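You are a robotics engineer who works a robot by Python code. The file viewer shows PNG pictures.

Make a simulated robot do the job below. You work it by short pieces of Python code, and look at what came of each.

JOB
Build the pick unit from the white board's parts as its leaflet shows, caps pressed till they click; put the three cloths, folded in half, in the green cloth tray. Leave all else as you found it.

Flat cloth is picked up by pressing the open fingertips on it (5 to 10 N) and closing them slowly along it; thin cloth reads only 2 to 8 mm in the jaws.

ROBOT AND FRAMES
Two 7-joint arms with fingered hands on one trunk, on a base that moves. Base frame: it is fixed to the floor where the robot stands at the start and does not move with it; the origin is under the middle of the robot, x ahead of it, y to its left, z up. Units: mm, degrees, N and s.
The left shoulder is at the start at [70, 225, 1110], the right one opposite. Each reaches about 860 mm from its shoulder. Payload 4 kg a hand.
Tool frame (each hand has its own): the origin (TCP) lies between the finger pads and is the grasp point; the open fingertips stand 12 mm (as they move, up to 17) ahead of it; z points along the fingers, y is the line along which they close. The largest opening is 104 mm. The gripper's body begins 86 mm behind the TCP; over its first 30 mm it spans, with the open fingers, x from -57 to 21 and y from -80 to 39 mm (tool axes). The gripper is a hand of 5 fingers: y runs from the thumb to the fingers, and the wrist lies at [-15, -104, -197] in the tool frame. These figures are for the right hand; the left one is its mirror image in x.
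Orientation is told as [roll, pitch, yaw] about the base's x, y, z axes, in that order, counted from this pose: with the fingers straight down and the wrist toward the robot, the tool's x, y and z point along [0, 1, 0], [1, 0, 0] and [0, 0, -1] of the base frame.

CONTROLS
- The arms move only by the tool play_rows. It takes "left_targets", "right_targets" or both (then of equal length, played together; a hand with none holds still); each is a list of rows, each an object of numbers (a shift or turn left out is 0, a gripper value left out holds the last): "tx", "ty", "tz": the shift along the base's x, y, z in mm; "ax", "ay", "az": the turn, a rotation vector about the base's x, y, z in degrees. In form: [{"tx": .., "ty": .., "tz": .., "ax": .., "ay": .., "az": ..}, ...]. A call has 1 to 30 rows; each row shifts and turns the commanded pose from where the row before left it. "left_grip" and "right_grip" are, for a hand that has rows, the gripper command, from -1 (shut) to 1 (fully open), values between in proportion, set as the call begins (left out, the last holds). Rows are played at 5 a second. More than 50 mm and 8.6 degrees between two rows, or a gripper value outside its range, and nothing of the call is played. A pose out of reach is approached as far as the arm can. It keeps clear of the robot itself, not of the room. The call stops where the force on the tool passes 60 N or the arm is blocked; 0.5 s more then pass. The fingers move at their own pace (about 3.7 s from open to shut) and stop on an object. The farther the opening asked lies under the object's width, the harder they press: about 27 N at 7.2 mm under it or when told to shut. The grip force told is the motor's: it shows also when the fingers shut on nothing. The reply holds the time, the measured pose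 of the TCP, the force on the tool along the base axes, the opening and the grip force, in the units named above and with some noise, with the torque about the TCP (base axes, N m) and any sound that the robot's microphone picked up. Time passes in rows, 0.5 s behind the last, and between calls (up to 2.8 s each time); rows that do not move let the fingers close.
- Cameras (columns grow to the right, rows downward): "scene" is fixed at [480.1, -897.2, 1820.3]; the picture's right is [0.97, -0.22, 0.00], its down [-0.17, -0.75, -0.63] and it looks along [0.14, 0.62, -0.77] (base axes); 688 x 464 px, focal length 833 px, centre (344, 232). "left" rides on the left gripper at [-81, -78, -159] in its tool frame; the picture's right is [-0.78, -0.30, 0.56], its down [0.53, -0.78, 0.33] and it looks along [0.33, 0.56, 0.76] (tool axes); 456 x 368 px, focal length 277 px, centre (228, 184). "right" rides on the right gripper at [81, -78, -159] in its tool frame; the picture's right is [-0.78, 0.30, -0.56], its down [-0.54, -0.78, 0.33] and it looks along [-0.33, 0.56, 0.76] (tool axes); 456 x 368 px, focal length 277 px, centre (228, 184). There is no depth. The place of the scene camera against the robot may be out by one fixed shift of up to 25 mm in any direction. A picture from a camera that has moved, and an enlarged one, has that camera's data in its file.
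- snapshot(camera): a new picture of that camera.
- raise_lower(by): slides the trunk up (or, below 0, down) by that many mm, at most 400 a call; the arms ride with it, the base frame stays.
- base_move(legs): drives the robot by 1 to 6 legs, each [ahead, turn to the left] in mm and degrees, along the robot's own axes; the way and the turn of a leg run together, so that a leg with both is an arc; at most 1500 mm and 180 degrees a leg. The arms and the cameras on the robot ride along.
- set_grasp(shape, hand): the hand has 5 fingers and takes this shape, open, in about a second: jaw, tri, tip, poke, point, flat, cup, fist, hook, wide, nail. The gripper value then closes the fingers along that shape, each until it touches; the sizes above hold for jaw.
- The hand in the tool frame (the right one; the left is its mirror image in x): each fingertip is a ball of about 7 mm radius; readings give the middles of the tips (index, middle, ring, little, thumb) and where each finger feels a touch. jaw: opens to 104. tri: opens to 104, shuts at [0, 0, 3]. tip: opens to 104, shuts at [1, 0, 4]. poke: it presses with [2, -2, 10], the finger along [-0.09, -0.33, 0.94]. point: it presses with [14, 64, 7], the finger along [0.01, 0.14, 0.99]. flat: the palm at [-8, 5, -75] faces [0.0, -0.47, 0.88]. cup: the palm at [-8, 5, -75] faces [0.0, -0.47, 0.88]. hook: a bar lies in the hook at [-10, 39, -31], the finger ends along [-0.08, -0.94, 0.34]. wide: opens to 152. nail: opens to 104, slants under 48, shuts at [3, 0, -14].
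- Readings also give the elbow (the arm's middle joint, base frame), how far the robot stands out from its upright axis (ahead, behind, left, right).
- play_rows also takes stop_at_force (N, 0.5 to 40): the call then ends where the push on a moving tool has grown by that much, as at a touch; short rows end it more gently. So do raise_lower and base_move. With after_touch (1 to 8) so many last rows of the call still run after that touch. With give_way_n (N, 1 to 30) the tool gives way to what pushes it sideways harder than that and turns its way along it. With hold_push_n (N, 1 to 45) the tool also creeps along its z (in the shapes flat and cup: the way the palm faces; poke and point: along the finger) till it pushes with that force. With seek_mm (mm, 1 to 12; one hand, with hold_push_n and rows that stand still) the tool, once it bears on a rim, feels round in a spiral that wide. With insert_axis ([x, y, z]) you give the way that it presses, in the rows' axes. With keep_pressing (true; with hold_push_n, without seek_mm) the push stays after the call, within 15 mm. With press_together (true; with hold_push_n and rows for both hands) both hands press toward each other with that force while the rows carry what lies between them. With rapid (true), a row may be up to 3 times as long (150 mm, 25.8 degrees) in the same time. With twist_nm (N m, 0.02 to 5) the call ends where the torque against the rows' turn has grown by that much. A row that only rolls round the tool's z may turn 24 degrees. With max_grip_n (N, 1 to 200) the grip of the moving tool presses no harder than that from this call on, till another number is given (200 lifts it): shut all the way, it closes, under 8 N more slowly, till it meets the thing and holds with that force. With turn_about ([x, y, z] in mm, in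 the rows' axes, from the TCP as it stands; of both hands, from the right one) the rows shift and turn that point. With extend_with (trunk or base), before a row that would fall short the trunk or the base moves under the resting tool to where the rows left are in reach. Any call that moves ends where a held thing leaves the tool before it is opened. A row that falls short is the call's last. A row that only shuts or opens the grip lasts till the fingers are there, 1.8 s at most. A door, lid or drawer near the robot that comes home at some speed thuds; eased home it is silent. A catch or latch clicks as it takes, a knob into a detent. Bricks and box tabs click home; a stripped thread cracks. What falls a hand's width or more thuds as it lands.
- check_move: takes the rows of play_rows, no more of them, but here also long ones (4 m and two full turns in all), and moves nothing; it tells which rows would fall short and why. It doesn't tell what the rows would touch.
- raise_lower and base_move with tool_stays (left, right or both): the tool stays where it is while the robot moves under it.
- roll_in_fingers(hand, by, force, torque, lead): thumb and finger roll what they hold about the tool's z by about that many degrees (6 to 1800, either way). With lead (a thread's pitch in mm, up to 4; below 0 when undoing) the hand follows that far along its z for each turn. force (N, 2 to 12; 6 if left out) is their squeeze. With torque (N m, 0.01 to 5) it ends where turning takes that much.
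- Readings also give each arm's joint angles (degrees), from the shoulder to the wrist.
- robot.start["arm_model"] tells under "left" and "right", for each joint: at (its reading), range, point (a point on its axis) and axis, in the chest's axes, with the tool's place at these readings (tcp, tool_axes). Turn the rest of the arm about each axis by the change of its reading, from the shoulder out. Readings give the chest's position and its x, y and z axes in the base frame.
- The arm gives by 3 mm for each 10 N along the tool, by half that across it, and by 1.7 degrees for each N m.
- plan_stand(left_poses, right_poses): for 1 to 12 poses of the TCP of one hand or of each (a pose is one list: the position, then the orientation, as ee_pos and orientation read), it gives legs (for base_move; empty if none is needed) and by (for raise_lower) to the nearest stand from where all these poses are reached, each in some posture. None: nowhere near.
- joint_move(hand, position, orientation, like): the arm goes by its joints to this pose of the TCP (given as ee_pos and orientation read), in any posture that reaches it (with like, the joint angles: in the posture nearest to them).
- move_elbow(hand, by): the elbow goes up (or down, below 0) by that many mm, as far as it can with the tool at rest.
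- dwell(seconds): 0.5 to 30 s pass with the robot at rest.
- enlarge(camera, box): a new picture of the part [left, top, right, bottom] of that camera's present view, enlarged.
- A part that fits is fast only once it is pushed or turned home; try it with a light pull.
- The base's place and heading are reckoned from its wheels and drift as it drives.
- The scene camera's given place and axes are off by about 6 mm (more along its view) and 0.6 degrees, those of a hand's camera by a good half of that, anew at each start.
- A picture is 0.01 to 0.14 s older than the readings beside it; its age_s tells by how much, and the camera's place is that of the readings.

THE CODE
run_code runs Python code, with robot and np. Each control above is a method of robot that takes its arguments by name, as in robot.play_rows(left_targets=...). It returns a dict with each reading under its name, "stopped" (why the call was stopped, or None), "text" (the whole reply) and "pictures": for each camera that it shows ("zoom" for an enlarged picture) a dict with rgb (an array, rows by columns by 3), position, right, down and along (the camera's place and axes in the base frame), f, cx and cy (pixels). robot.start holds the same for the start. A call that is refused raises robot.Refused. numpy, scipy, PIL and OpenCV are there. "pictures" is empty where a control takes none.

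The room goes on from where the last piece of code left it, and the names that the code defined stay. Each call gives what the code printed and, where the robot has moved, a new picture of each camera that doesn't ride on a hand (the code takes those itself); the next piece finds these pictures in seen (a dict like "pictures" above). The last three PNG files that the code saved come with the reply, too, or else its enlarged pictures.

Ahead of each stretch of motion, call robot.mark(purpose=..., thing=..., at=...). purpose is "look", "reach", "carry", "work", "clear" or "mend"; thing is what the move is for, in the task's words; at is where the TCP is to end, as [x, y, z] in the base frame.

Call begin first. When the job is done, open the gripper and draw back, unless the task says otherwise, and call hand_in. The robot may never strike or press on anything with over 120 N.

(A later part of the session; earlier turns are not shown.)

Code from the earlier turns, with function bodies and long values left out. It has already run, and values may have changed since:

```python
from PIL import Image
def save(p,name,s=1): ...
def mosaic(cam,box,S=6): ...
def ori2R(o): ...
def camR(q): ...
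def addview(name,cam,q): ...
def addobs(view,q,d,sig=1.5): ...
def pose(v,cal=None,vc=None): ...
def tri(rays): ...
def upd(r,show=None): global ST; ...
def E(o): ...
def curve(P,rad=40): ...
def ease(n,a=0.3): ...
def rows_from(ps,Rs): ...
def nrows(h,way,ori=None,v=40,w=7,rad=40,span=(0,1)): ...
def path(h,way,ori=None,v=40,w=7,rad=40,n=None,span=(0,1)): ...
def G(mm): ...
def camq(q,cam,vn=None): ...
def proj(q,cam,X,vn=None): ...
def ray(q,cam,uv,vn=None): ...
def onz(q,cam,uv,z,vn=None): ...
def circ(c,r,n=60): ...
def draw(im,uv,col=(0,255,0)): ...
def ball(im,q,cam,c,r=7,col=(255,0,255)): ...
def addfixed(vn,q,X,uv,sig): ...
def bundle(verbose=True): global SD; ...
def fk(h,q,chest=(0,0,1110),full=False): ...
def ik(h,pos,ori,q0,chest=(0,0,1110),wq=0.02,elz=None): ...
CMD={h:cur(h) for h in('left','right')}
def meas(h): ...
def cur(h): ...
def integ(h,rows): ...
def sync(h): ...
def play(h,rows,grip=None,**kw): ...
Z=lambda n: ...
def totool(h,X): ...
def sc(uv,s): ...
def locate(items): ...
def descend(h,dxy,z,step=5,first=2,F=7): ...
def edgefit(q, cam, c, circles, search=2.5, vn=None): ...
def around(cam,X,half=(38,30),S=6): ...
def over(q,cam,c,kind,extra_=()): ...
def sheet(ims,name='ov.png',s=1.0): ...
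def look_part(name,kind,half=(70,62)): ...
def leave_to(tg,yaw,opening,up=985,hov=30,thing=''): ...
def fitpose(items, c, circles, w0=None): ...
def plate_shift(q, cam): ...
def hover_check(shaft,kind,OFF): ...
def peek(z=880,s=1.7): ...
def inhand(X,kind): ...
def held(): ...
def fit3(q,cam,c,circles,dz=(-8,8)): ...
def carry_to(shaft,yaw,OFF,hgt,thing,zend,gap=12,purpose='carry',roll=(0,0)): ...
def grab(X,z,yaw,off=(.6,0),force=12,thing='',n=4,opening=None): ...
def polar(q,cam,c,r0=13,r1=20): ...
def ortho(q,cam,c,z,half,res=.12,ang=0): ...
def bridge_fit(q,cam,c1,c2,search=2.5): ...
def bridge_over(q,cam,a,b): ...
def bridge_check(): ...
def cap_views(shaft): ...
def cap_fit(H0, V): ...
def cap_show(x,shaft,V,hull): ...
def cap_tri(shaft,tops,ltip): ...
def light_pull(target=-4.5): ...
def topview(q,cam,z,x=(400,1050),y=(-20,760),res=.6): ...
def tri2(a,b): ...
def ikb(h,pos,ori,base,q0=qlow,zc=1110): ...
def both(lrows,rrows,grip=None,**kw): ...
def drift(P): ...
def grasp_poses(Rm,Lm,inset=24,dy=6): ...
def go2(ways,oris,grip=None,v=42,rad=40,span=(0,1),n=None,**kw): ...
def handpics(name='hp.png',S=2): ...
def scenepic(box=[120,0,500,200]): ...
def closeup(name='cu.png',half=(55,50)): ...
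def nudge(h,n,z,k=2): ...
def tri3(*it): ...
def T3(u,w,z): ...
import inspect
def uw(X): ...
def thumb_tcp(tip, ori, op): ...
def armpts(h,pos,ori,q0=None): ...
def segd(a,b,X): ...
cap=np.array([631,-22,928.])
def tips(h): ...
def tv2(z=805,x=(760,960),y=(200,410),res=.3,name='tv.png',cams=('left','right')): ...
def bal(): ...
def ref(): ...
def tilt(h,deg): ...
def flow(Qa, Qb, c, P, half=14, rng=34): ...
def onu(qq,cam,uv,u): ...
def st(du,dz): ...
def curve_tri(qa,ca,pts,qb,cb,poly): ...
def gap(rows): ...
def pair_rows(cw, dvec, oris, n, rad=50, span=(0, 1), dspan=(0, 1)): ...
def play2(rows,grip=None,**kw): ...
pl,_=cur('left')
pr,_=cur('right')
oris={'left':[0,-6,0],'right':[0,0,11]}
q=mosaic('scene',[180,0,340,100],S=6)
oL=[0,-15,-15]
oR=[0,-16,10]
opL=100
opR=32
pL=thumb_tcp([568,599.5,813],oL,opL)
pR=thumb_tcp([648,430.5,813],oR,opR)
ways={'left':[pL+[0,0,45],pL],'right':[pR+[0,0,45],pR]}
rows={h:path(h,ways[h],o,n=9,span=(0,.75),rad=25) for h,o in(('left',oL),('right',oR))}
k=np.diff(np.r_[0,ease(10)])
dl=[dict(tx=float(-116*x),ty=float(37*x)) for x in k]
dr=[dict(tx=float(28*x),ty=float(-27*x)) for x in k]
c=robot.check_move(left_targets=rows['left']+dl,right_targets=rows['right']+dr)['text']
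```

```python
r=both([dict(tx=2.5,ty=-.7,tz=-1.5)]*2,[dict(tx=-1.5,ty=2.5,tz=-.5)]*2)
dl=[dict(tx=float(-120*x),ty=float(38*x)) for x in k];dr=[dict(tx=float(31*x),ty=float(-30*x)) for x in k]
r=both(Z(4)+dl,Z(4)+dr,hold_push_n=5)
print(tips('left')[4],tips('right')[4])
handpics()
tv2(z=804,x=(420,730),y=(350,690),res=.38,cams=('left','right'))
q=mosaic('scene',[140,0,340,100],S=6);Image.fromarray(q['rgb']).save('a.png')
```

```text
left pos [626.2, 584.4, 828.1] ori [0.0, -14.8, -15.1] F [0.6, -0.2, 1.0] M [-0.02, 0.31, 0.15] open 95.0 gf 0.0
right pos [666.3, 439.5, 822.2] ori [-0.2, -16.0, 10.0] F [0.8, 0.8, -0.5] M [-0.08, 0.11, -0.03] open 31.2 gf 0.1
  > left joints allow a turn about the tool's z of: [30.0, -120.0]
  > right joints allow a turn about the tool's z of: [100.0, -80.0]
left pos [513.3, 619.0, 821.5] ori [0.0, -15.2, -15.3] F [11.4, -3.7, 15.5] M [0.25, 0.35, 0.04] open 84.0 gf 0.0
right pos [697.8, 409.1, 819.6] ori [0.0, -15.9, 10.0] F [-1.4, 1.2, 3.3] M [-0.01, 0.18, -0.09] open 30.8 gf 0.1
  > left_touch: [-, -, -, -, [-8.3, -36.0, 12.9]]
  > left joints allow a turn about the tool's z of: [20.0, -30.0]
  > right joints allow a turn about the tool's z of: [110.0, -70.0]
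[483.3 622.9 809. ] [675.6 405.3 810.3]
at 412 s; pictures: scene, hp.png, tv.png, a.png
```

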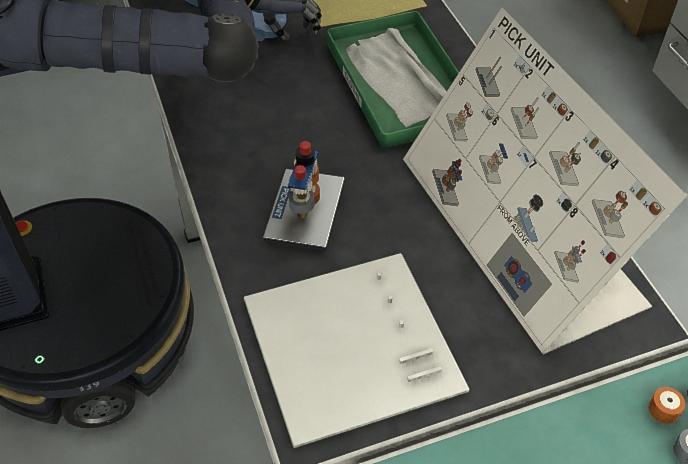

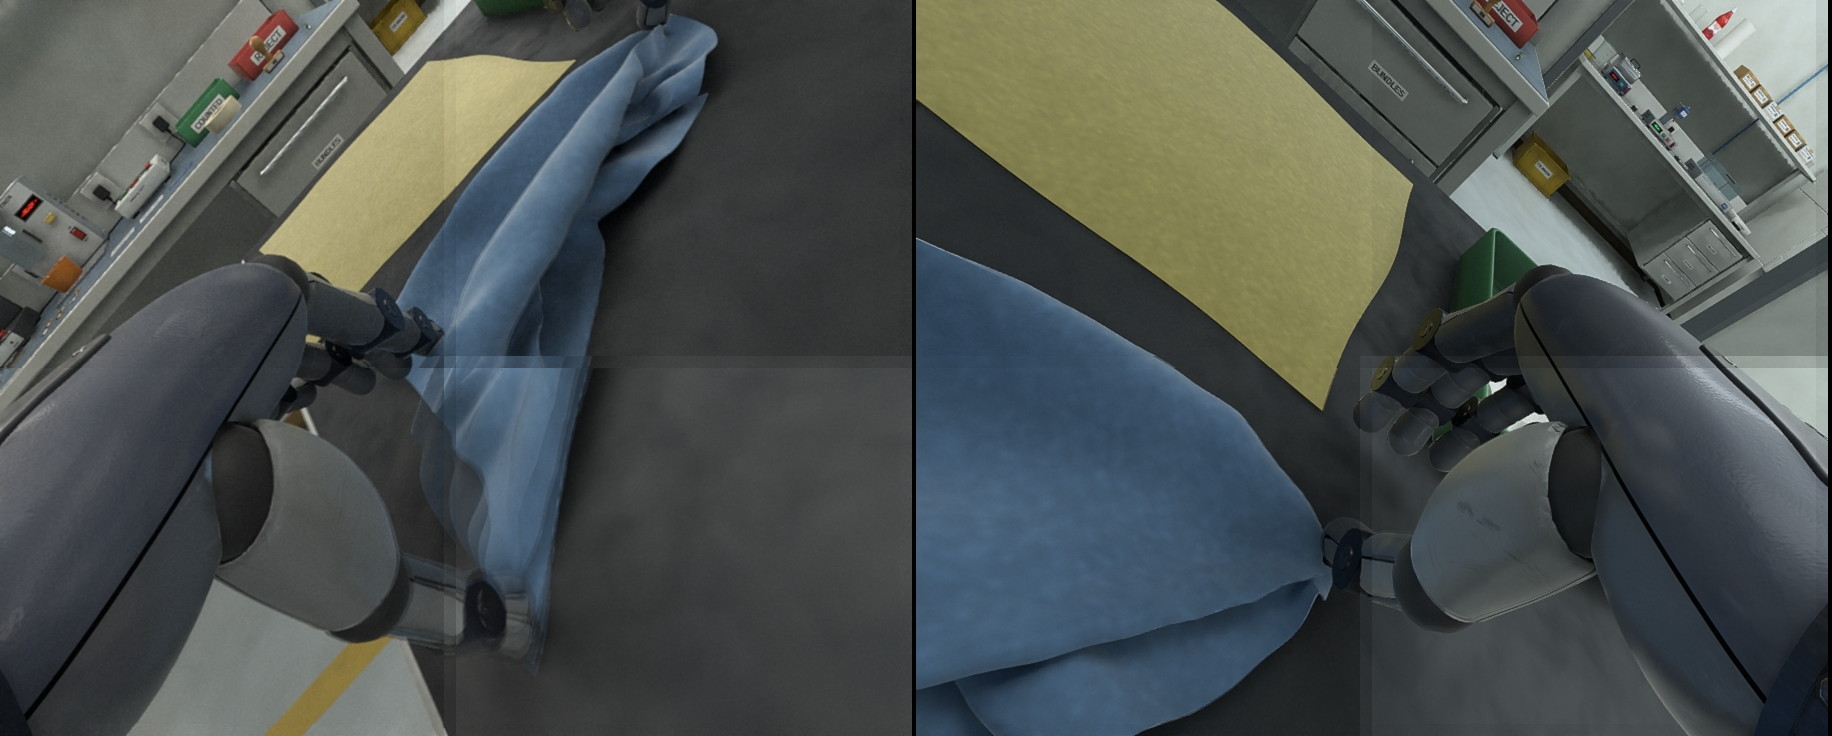

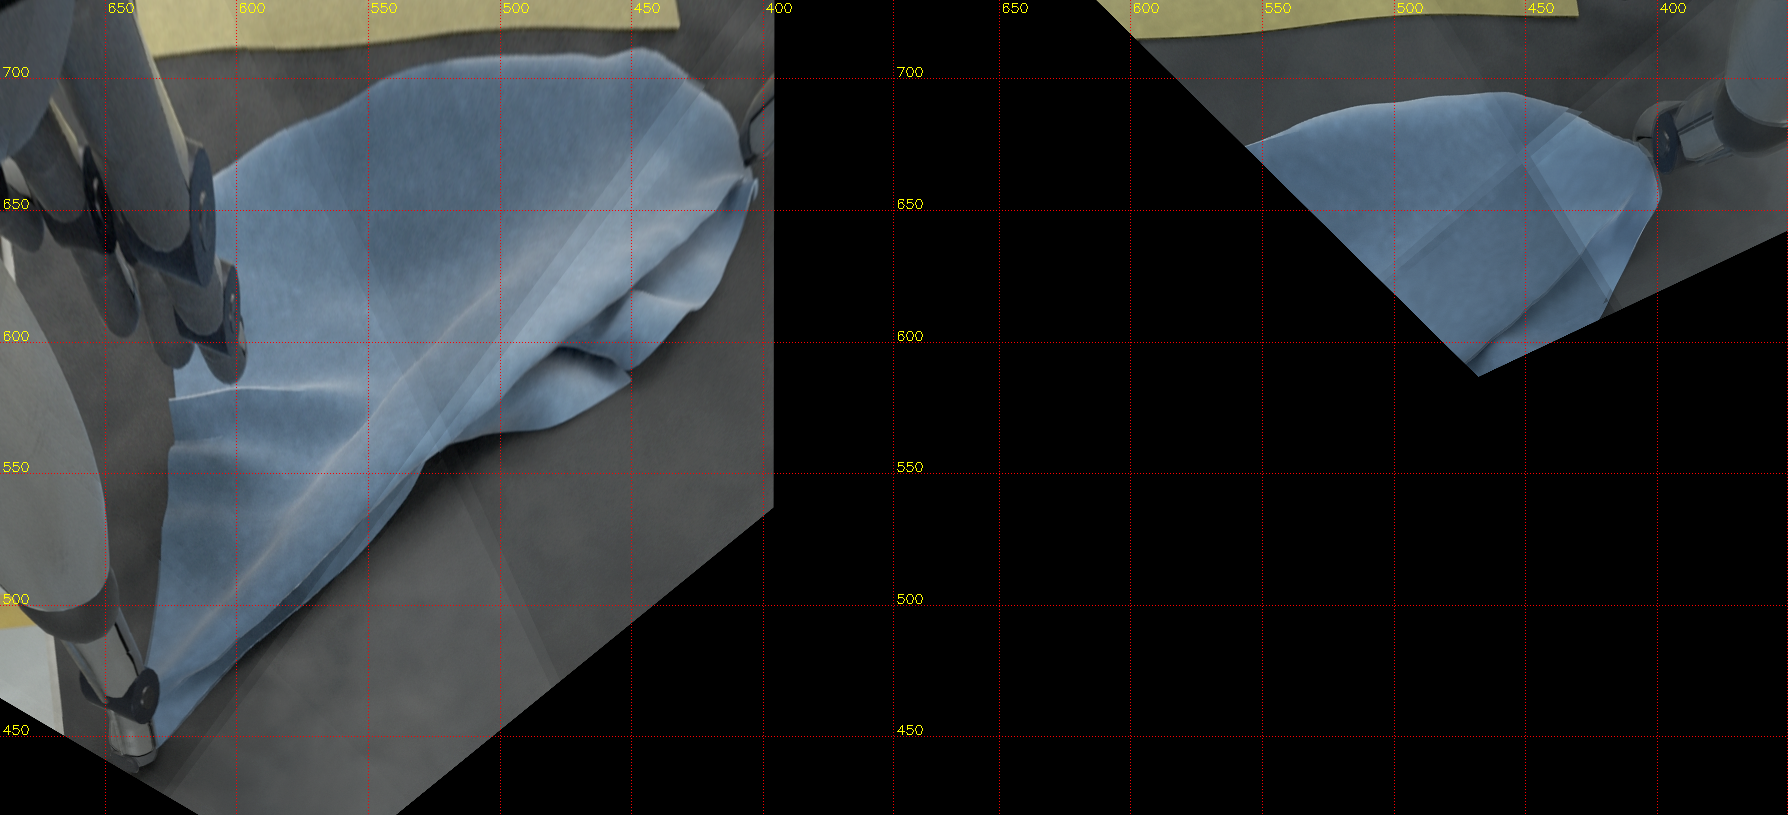

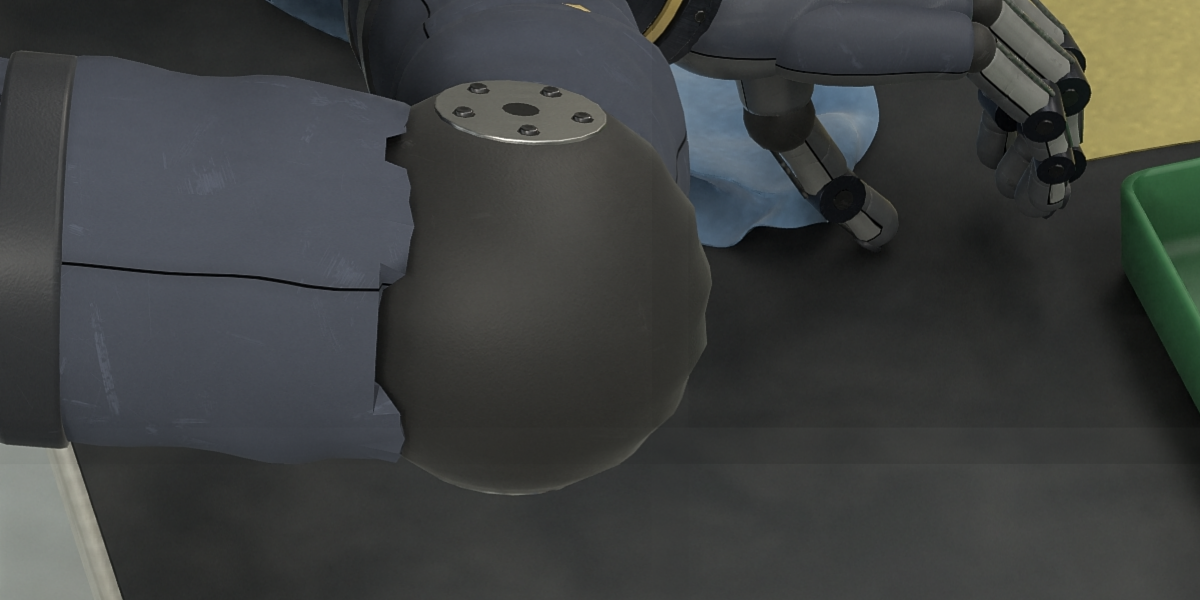

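```python
r=robot.snapshot(camera='left');print(r['text'][:1500])
if 'left_ee_pos' in r: upd(r,['left','right']);print(tips('left'),tips('right'))
handpics()
tv2(z=804,x=(420,730),y=(350,690),res=.38,cams=('left','right'))
```

```text
taken
at 424 s; pictures: hp.png, tv.png
```

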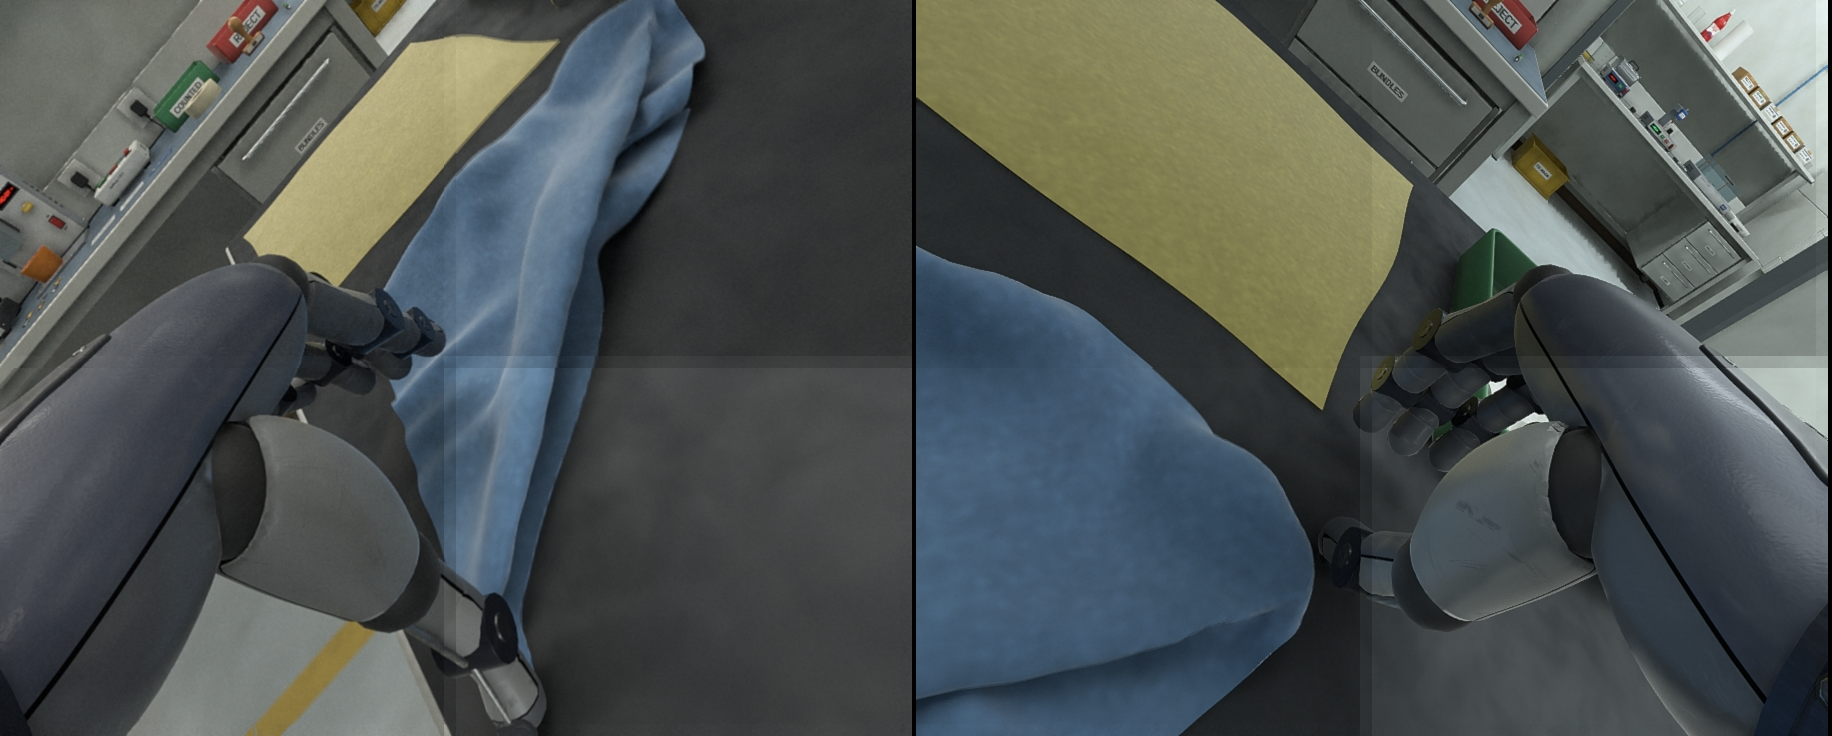

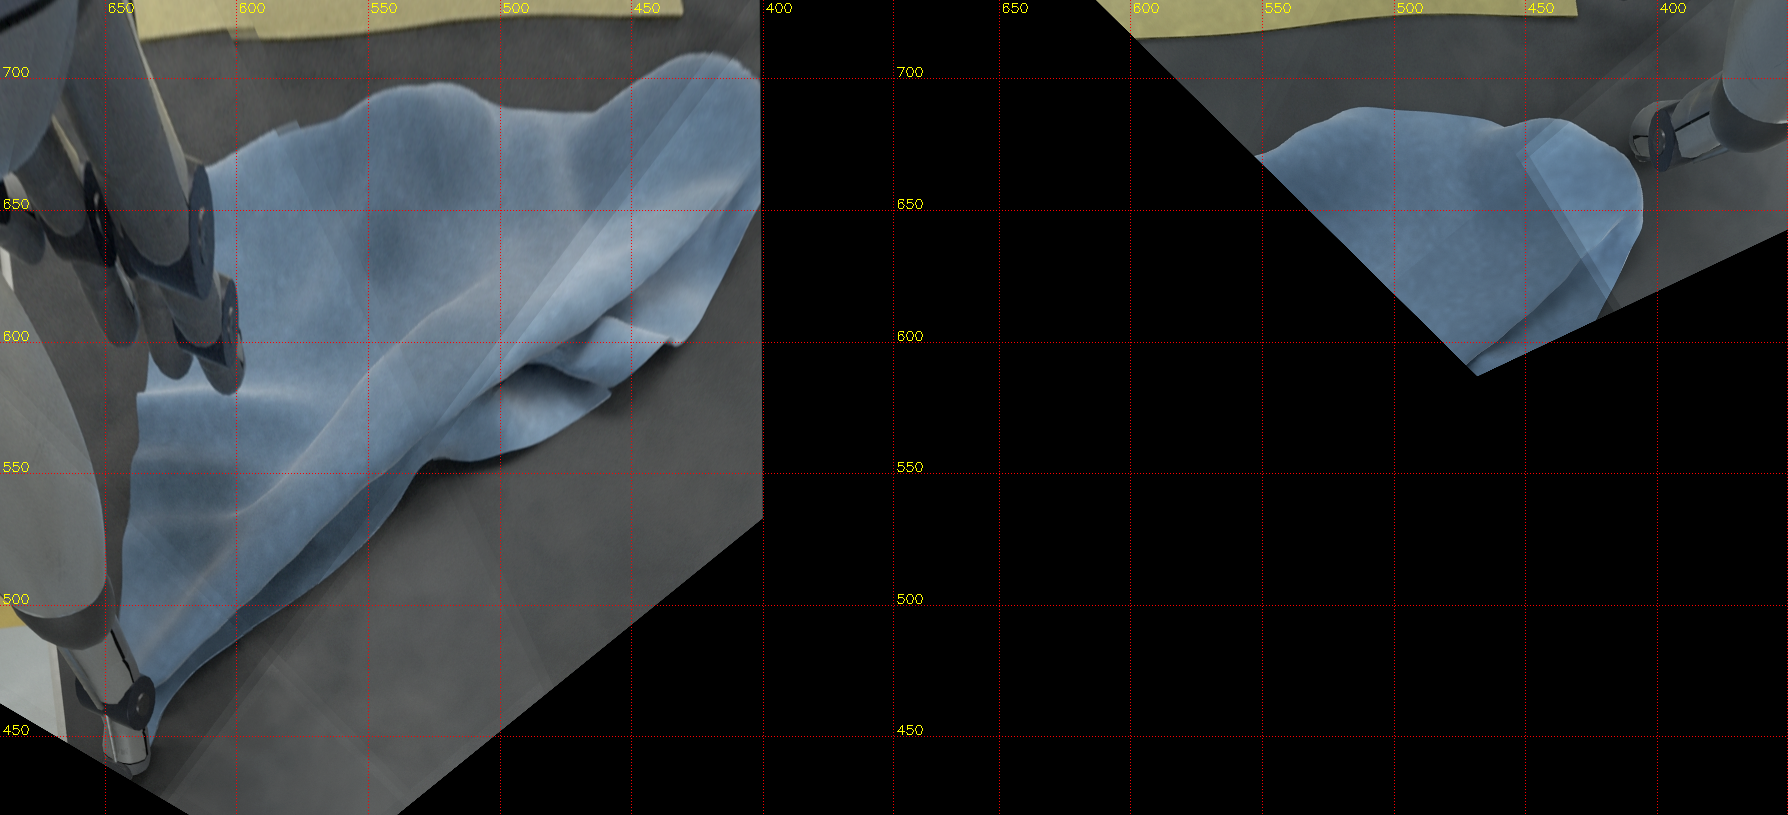

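```python
r=both([dict(tz=z) for z in(12,20,25,25,15,6)],[dict(tz=z,tx=-z*.3) for z in(10,18,25,25,15,6)])
print(tips('left'),tips('right'))
handpics()
tv2(z=804,x=(420,730),y=(350,690),res=.38,cams=('left','right'))
q=mosaic('scene',[140,0,340,100],S=6);Image.fromarray(q['rgb']).save('a.png')
```

```text
left pos [510.9, 621.6, 869.8] ori [0.0, -14.8, -15.1] F [-0.6, -0.1, -0.9] M [-0.07, -0.1, -0.07] open 99.6 gf 0.0
right pos [674.2, 409.7, 897.3] ori [-0.1, -16.0, 10.0] F [0.1, 1.1, -1.0] M [-0.12, -0.03, -0.12] open 30.8 gf 0.1
  > left hand out of reach, approached as far as the arm can: row 4 (row 4: joint 4 at its end (1 is at the shoulder); short by 26.0 mm and 0.0 degrees)
  > left joints allow a turn about the tool's z of: [20.0, 0.0]
  > right joints allow a turn about the tool's z of: [100.0, -60.0]
[[562.6 601.3 879.9]
 [568.  618.1 880.5]
 [571.4 633.3 884.8]
 [568.3 651.4 900.6]
 [457.  636.1 853.5]] [[696.  419.5 899.9]
 [699.2 402.3 900. ]
 [701.7 386.1 903.1]
 [703.2 371.6 916.2]
 [652.  405.9 887.9]]
at 426 s; pictures: scene, hp.png, tv.png, a.png
```

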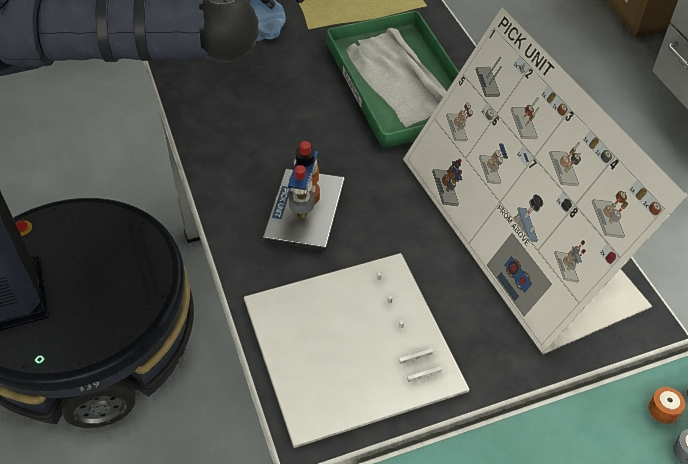

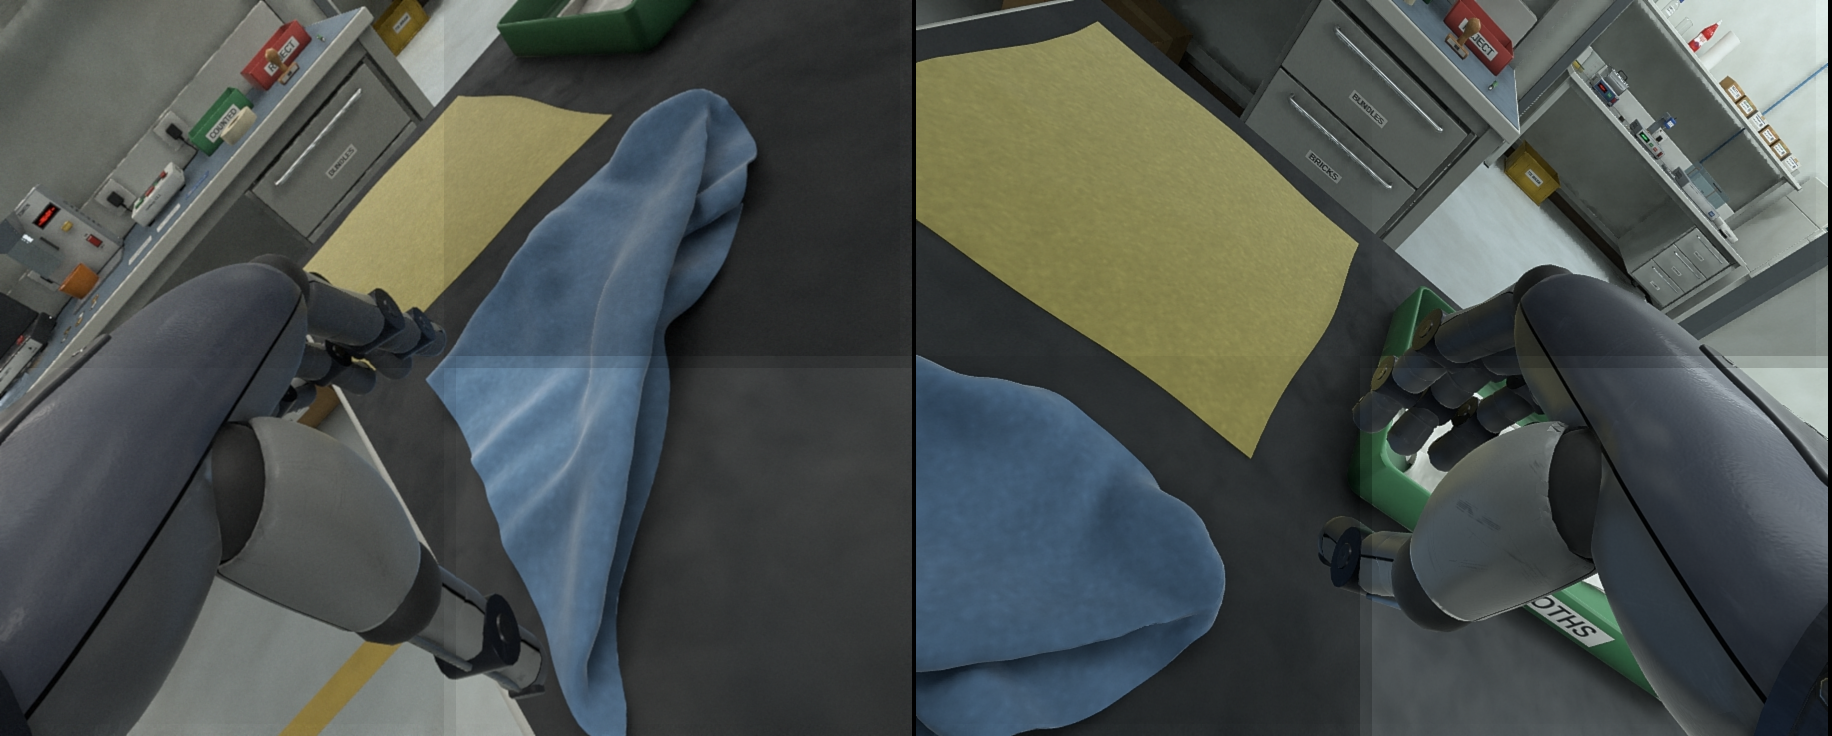

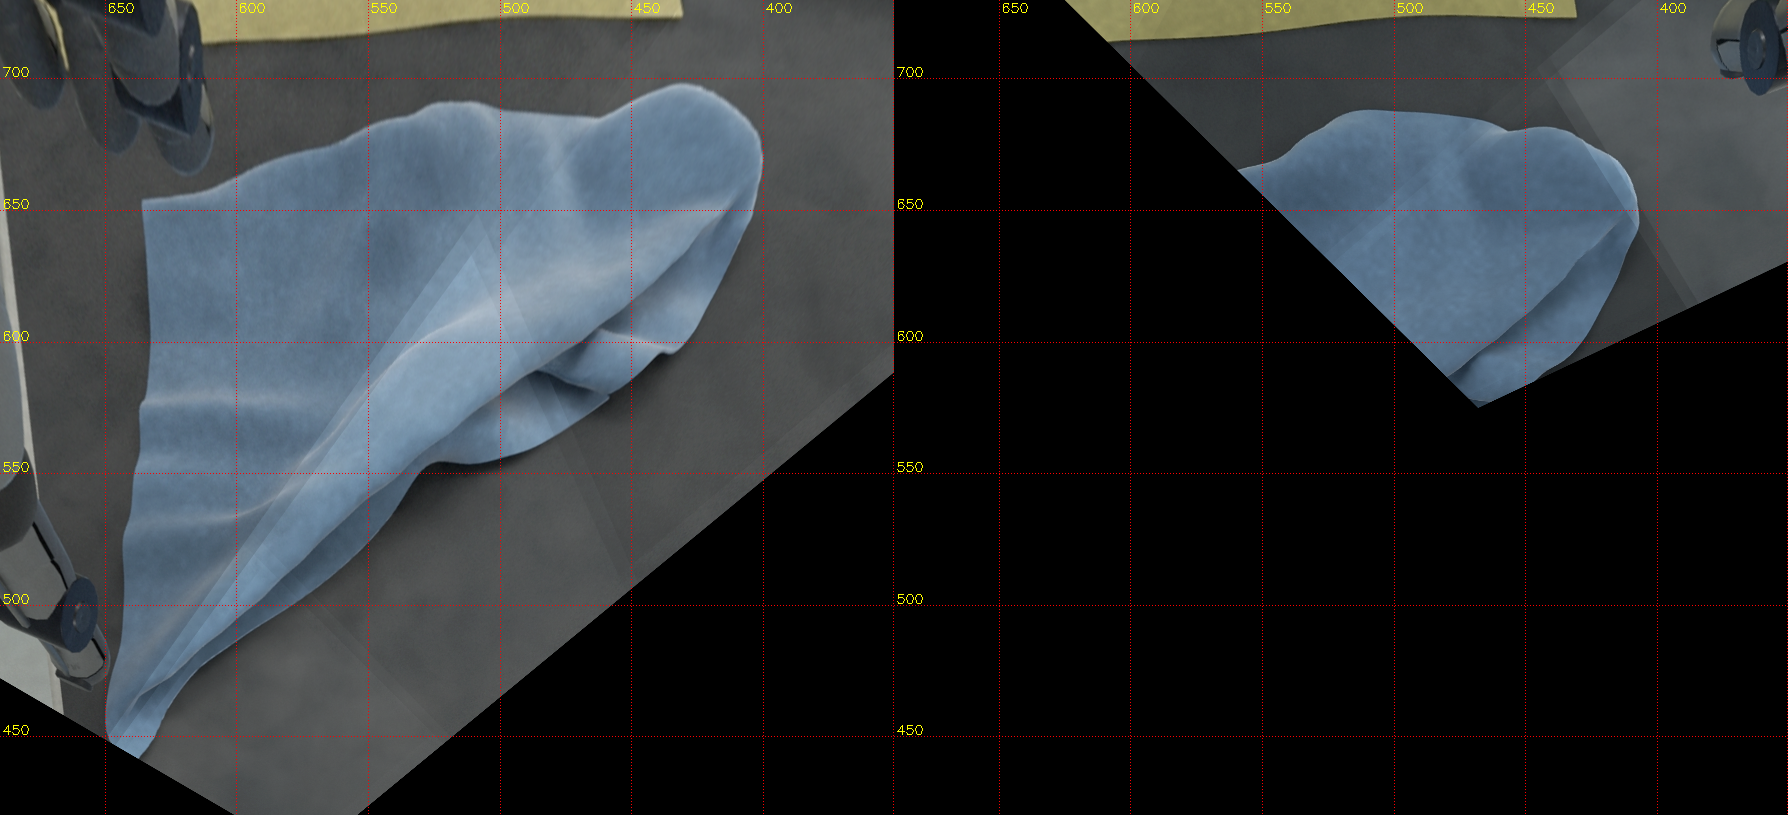

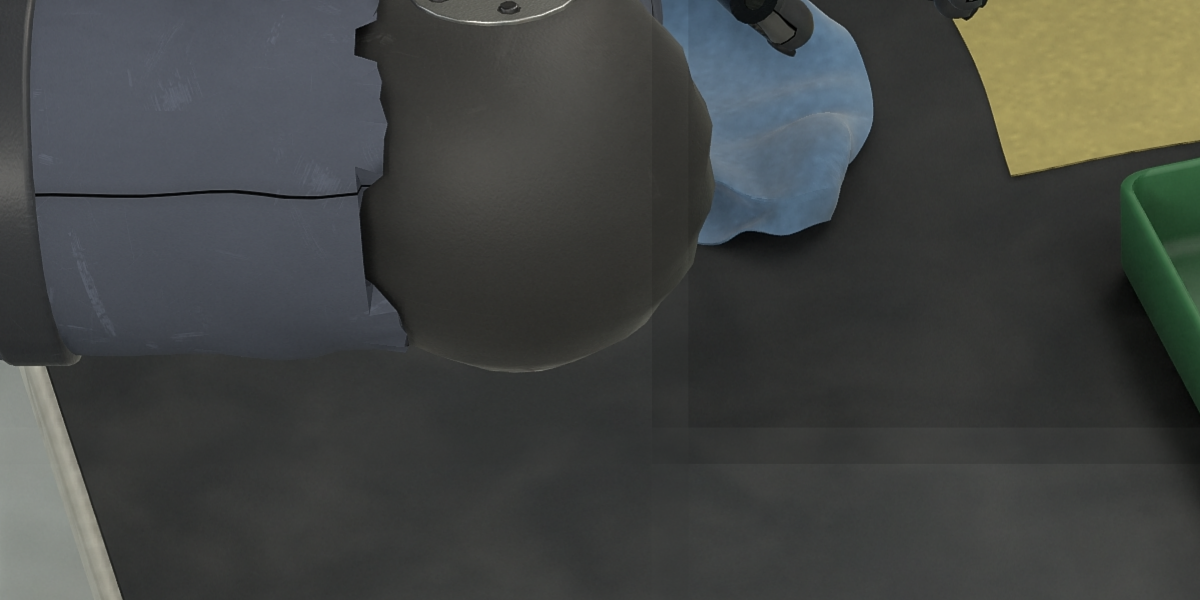

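```python
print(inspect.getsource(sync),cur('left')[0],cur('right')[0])
def finger_tcp(h,tip,ori,op):
    # TCP so that the point midway between index and middle tips is at tip
    Rm=E(ori).as_matrix()@np.array([[0,1,0],[1,0,0],[0,0,-1]])
    return np.array(tip,float)-Rm@np.array([2.5 if h=='left' else -2.5,op/2+7.3,4])
oL=[0,0,-4];oR=[0,8,28];opL=26;opR=24
pL=finger_tcp('left',[644,620,814],oL,opL);pR=finger_tcp('right',[573,477,818],oR,opR)
ways={'left':[pL+[-10,0,55],pL],'right':[pR+[10,-8,60],pR]}
rows={h:path(h,ways[h],o,n=13,span=(0,.75),rad=30) for h,o in(('left',oL),('right',oR))}
k=np.diff(np.r_[0,ease(10)])
dl=[dict(tx=float(20*x),ty=float(6*x)) for x in k];dr=[dict(tx=float(-128*x),ty=float(-58*x)) for x in k]
c=robot.check_move(left_targets=rows['left']+dl,right_targets=rows['right']+dr)['text'];print(c)
for p in(pR,pR+[-128,-58,-9]):
    q_,e,P=armpts('right',p,oR);print(np.round(q_),round(e,2),P[3].round(),P[5].round(),segd(P[3],P[5],cap).round(),segd(P[1],P[3],cap).round())
```

```text
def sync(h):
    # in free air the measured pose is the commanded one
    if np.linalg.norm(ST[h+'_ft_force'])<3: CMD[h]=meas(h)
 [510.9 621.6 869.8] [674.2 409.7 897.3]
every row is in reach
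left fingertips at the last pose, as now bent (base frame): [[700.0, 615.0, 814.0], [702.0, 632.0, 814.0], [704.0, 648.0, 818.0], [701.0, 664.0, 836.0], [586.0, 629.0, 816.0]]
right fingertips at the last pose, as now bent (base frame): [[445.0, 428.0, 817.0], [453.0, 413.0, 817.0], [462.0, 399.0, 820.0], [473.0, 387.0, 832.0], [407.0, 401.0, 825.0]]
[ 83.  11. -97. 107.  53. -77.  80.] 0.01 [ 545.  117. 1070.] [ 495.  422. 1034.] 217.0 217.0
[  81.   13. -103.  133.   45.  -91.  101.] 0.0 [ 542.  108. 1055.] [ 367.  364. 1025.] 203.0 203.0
at 426 s; pictures: scene
```

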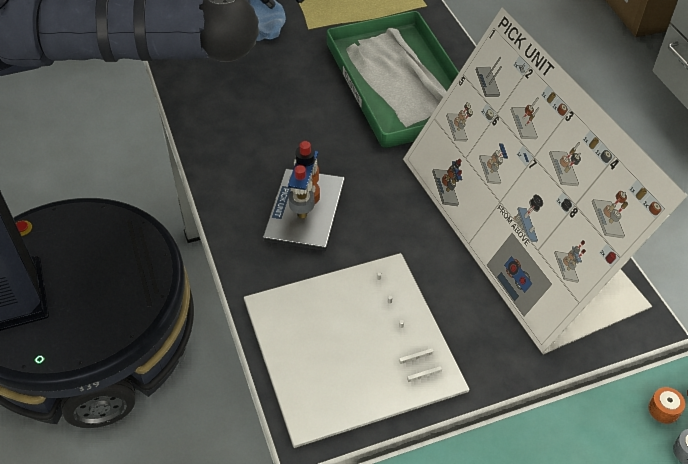

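```python
robot.mark(purpose='mend',thing='blue cloth: draw out its near-right corner',at=[430,410,815])
r=upd(robot.play_rows(left_targets=rows['left'],right_targets=rows['right'],left_grip=G(opL),right_grip=G(opR)),['left','right'])
for h in rows: integ(h,rows[h]);sync(h)
print(tips('left'),tips('right'))
handpics()
sheet([around('right',tips('right')[1],(70,60))['rgb'],around('left',tips('right')[1],(50,60))['rgb']],'cu.png')
```

```text
left pos [624.6, 619.0, 817.7] ori [-0.4, -0.1, -4.3] F [0.3, 0.3, 0.2] M [0.08, 0.19, -0.07] open 27.4 gf 0.0
right pos [556.2, 470.6, 823.6] ori [-0.1, 7.9, 27.9] F [-0.5, 0.5, 3.4] M [-0.18, 0.02, 0.05] open 25.8 gf 0.0
  > left joints allow a turn about the tool's z of: [210.0, -120.0]
  > right joints allow a turn about the tool's z of: [80.0, -180.0]
[[644.4 610.8 814.2]
 [645.4 628.4 813.3]
 [647.3 643.5 816.8]
 [648.9 660.  828.9]
 [604.3 620.  815. ]] [[570.1 484.3 817.3]
 [577.7 469.6 818. ]
 [587.2 454.6 820.9]
 [596.8 443.3 831.5]
 [539.  461.5 823.2]]
at 429 s; pictures: scene, hp.png, cu.png
```

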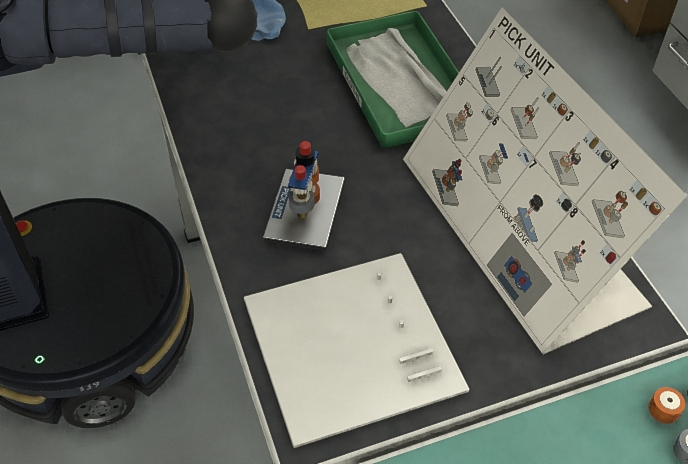

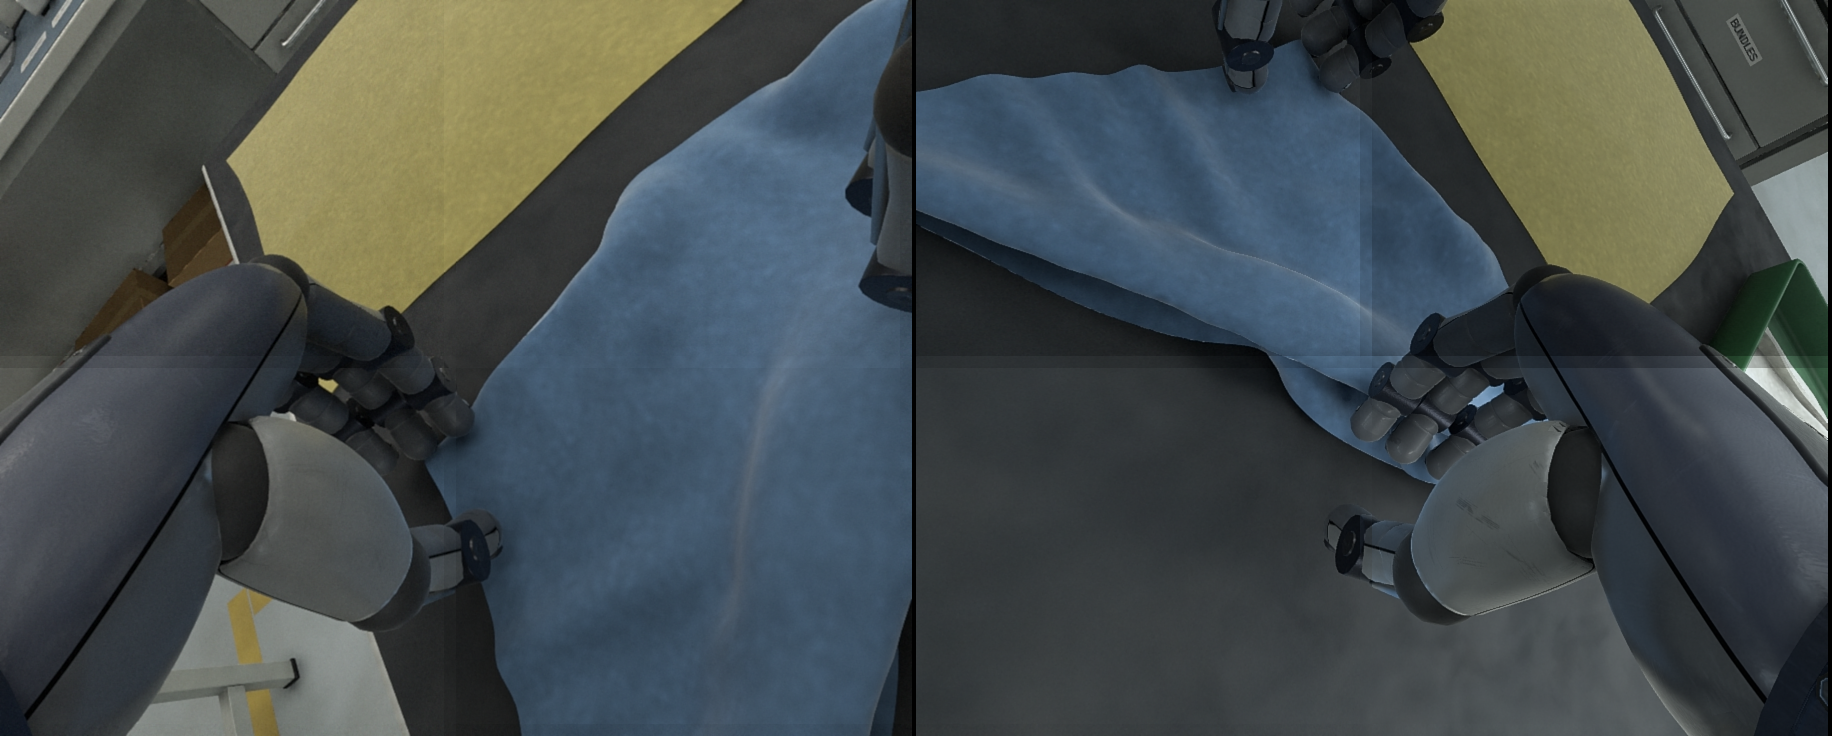

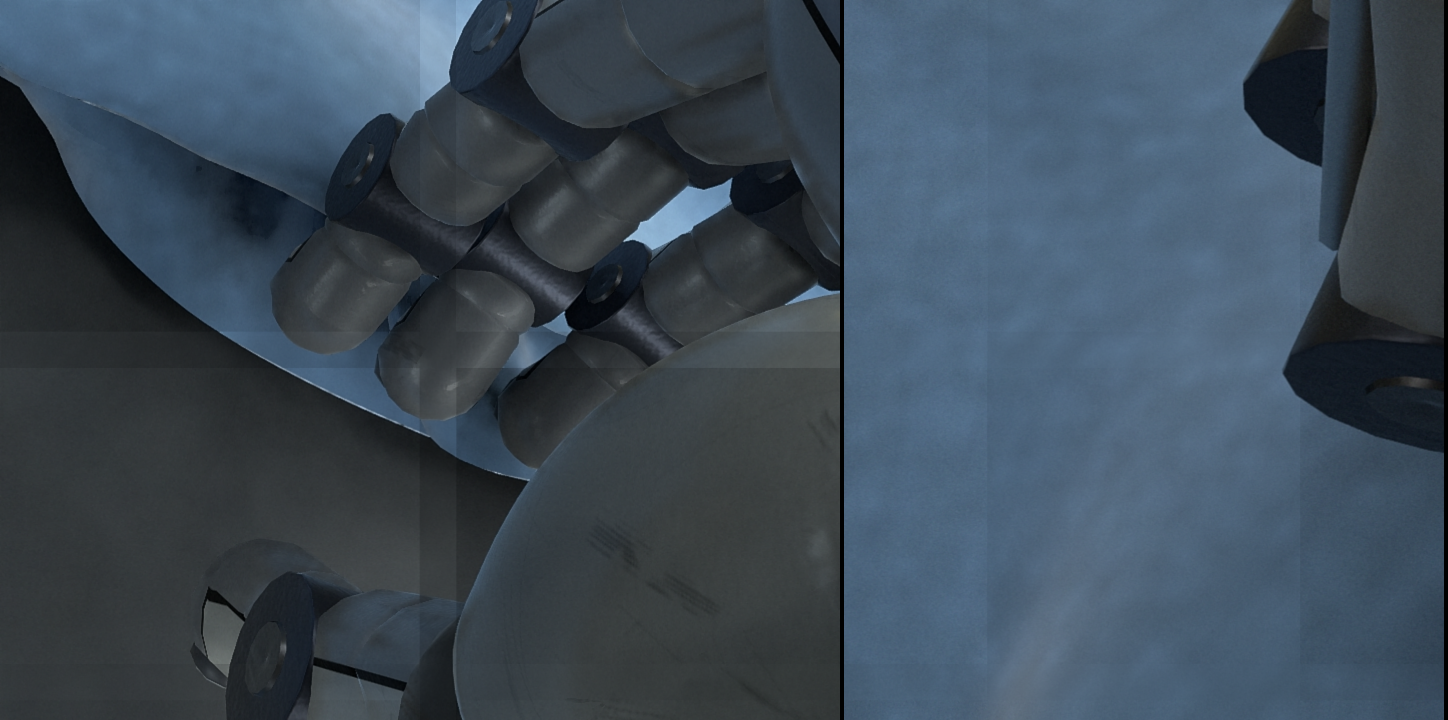

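```python
r=both([dict(tx=-3,tz=-1.5)]*2,[dict(tx=1.2,ty=1.2,tz=-3)]*2)
r=both(Z(4)+dl,Z(4)+dr,hold_push_n=4)
print(tips('left'),tips('right'))
handpics()
tv2(z=804,x=(400,730),y=(350,690),res=.38,cams=('left','right'))
q=mosaic('scene',[140,0,340,100],S=6);Image.fromarray(q['rgb']).save('a.png')
```

```text
left pos [618.2, 618.5, 814.6] ori [-0.4, -0.1, -4.3] F [1.1, -1.3, 1.5] M [0.28, 0.45, 0.12] open 27.4 gf 0.1
right pos [558.7, 473.2, 818.1] ori [-0.2, 7.9, 27.8] F [0.4, 0.6, 0.3] M [-0.05, 0.0, -0.08] open 25.8 gf 0.0
  > left joints allow a turn about the tool's z of: [210.0, -120.0]
  > right joints allow a turn about the tool's z of: [80.0, -180.0]
left pos [637.1, 624.2, 812.7] ori [-0.4, 0.0, -4.3] F [-2.5, -2.1, 4.3] M [0.09, 0.21, 0.1] open 27.0 gf 0.0
right pos [430.1, 414.8, 818.8] ori [-0.1, 7.8, 27.8] F [0.5, 1.2, -0.1] M [-0.03, 0.12, -0.07] open 25.1 gf 0.0
  > left joints allow a turn about the tool's z of: [200.0, -130.0]
  > right joints allow a turn about the tool's z of: [80.0, -260.0]
[[656.9 616.  809.1]
 [657.9 633.6 808.2]
 [659.8 648.7 811.7]
 [661.4 665.2 823.9]
 [613.9 625.1 809.4]] [[444.  428.5 812.5]
 [452.3 414.3 812.8]
 [460.4 399.4 815.4]
 [470.6 387.5 826.7]
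 [411.7 405.7 818.4]]
at 433 s; pictures: scene, hp.png, tv.png, a.png
```

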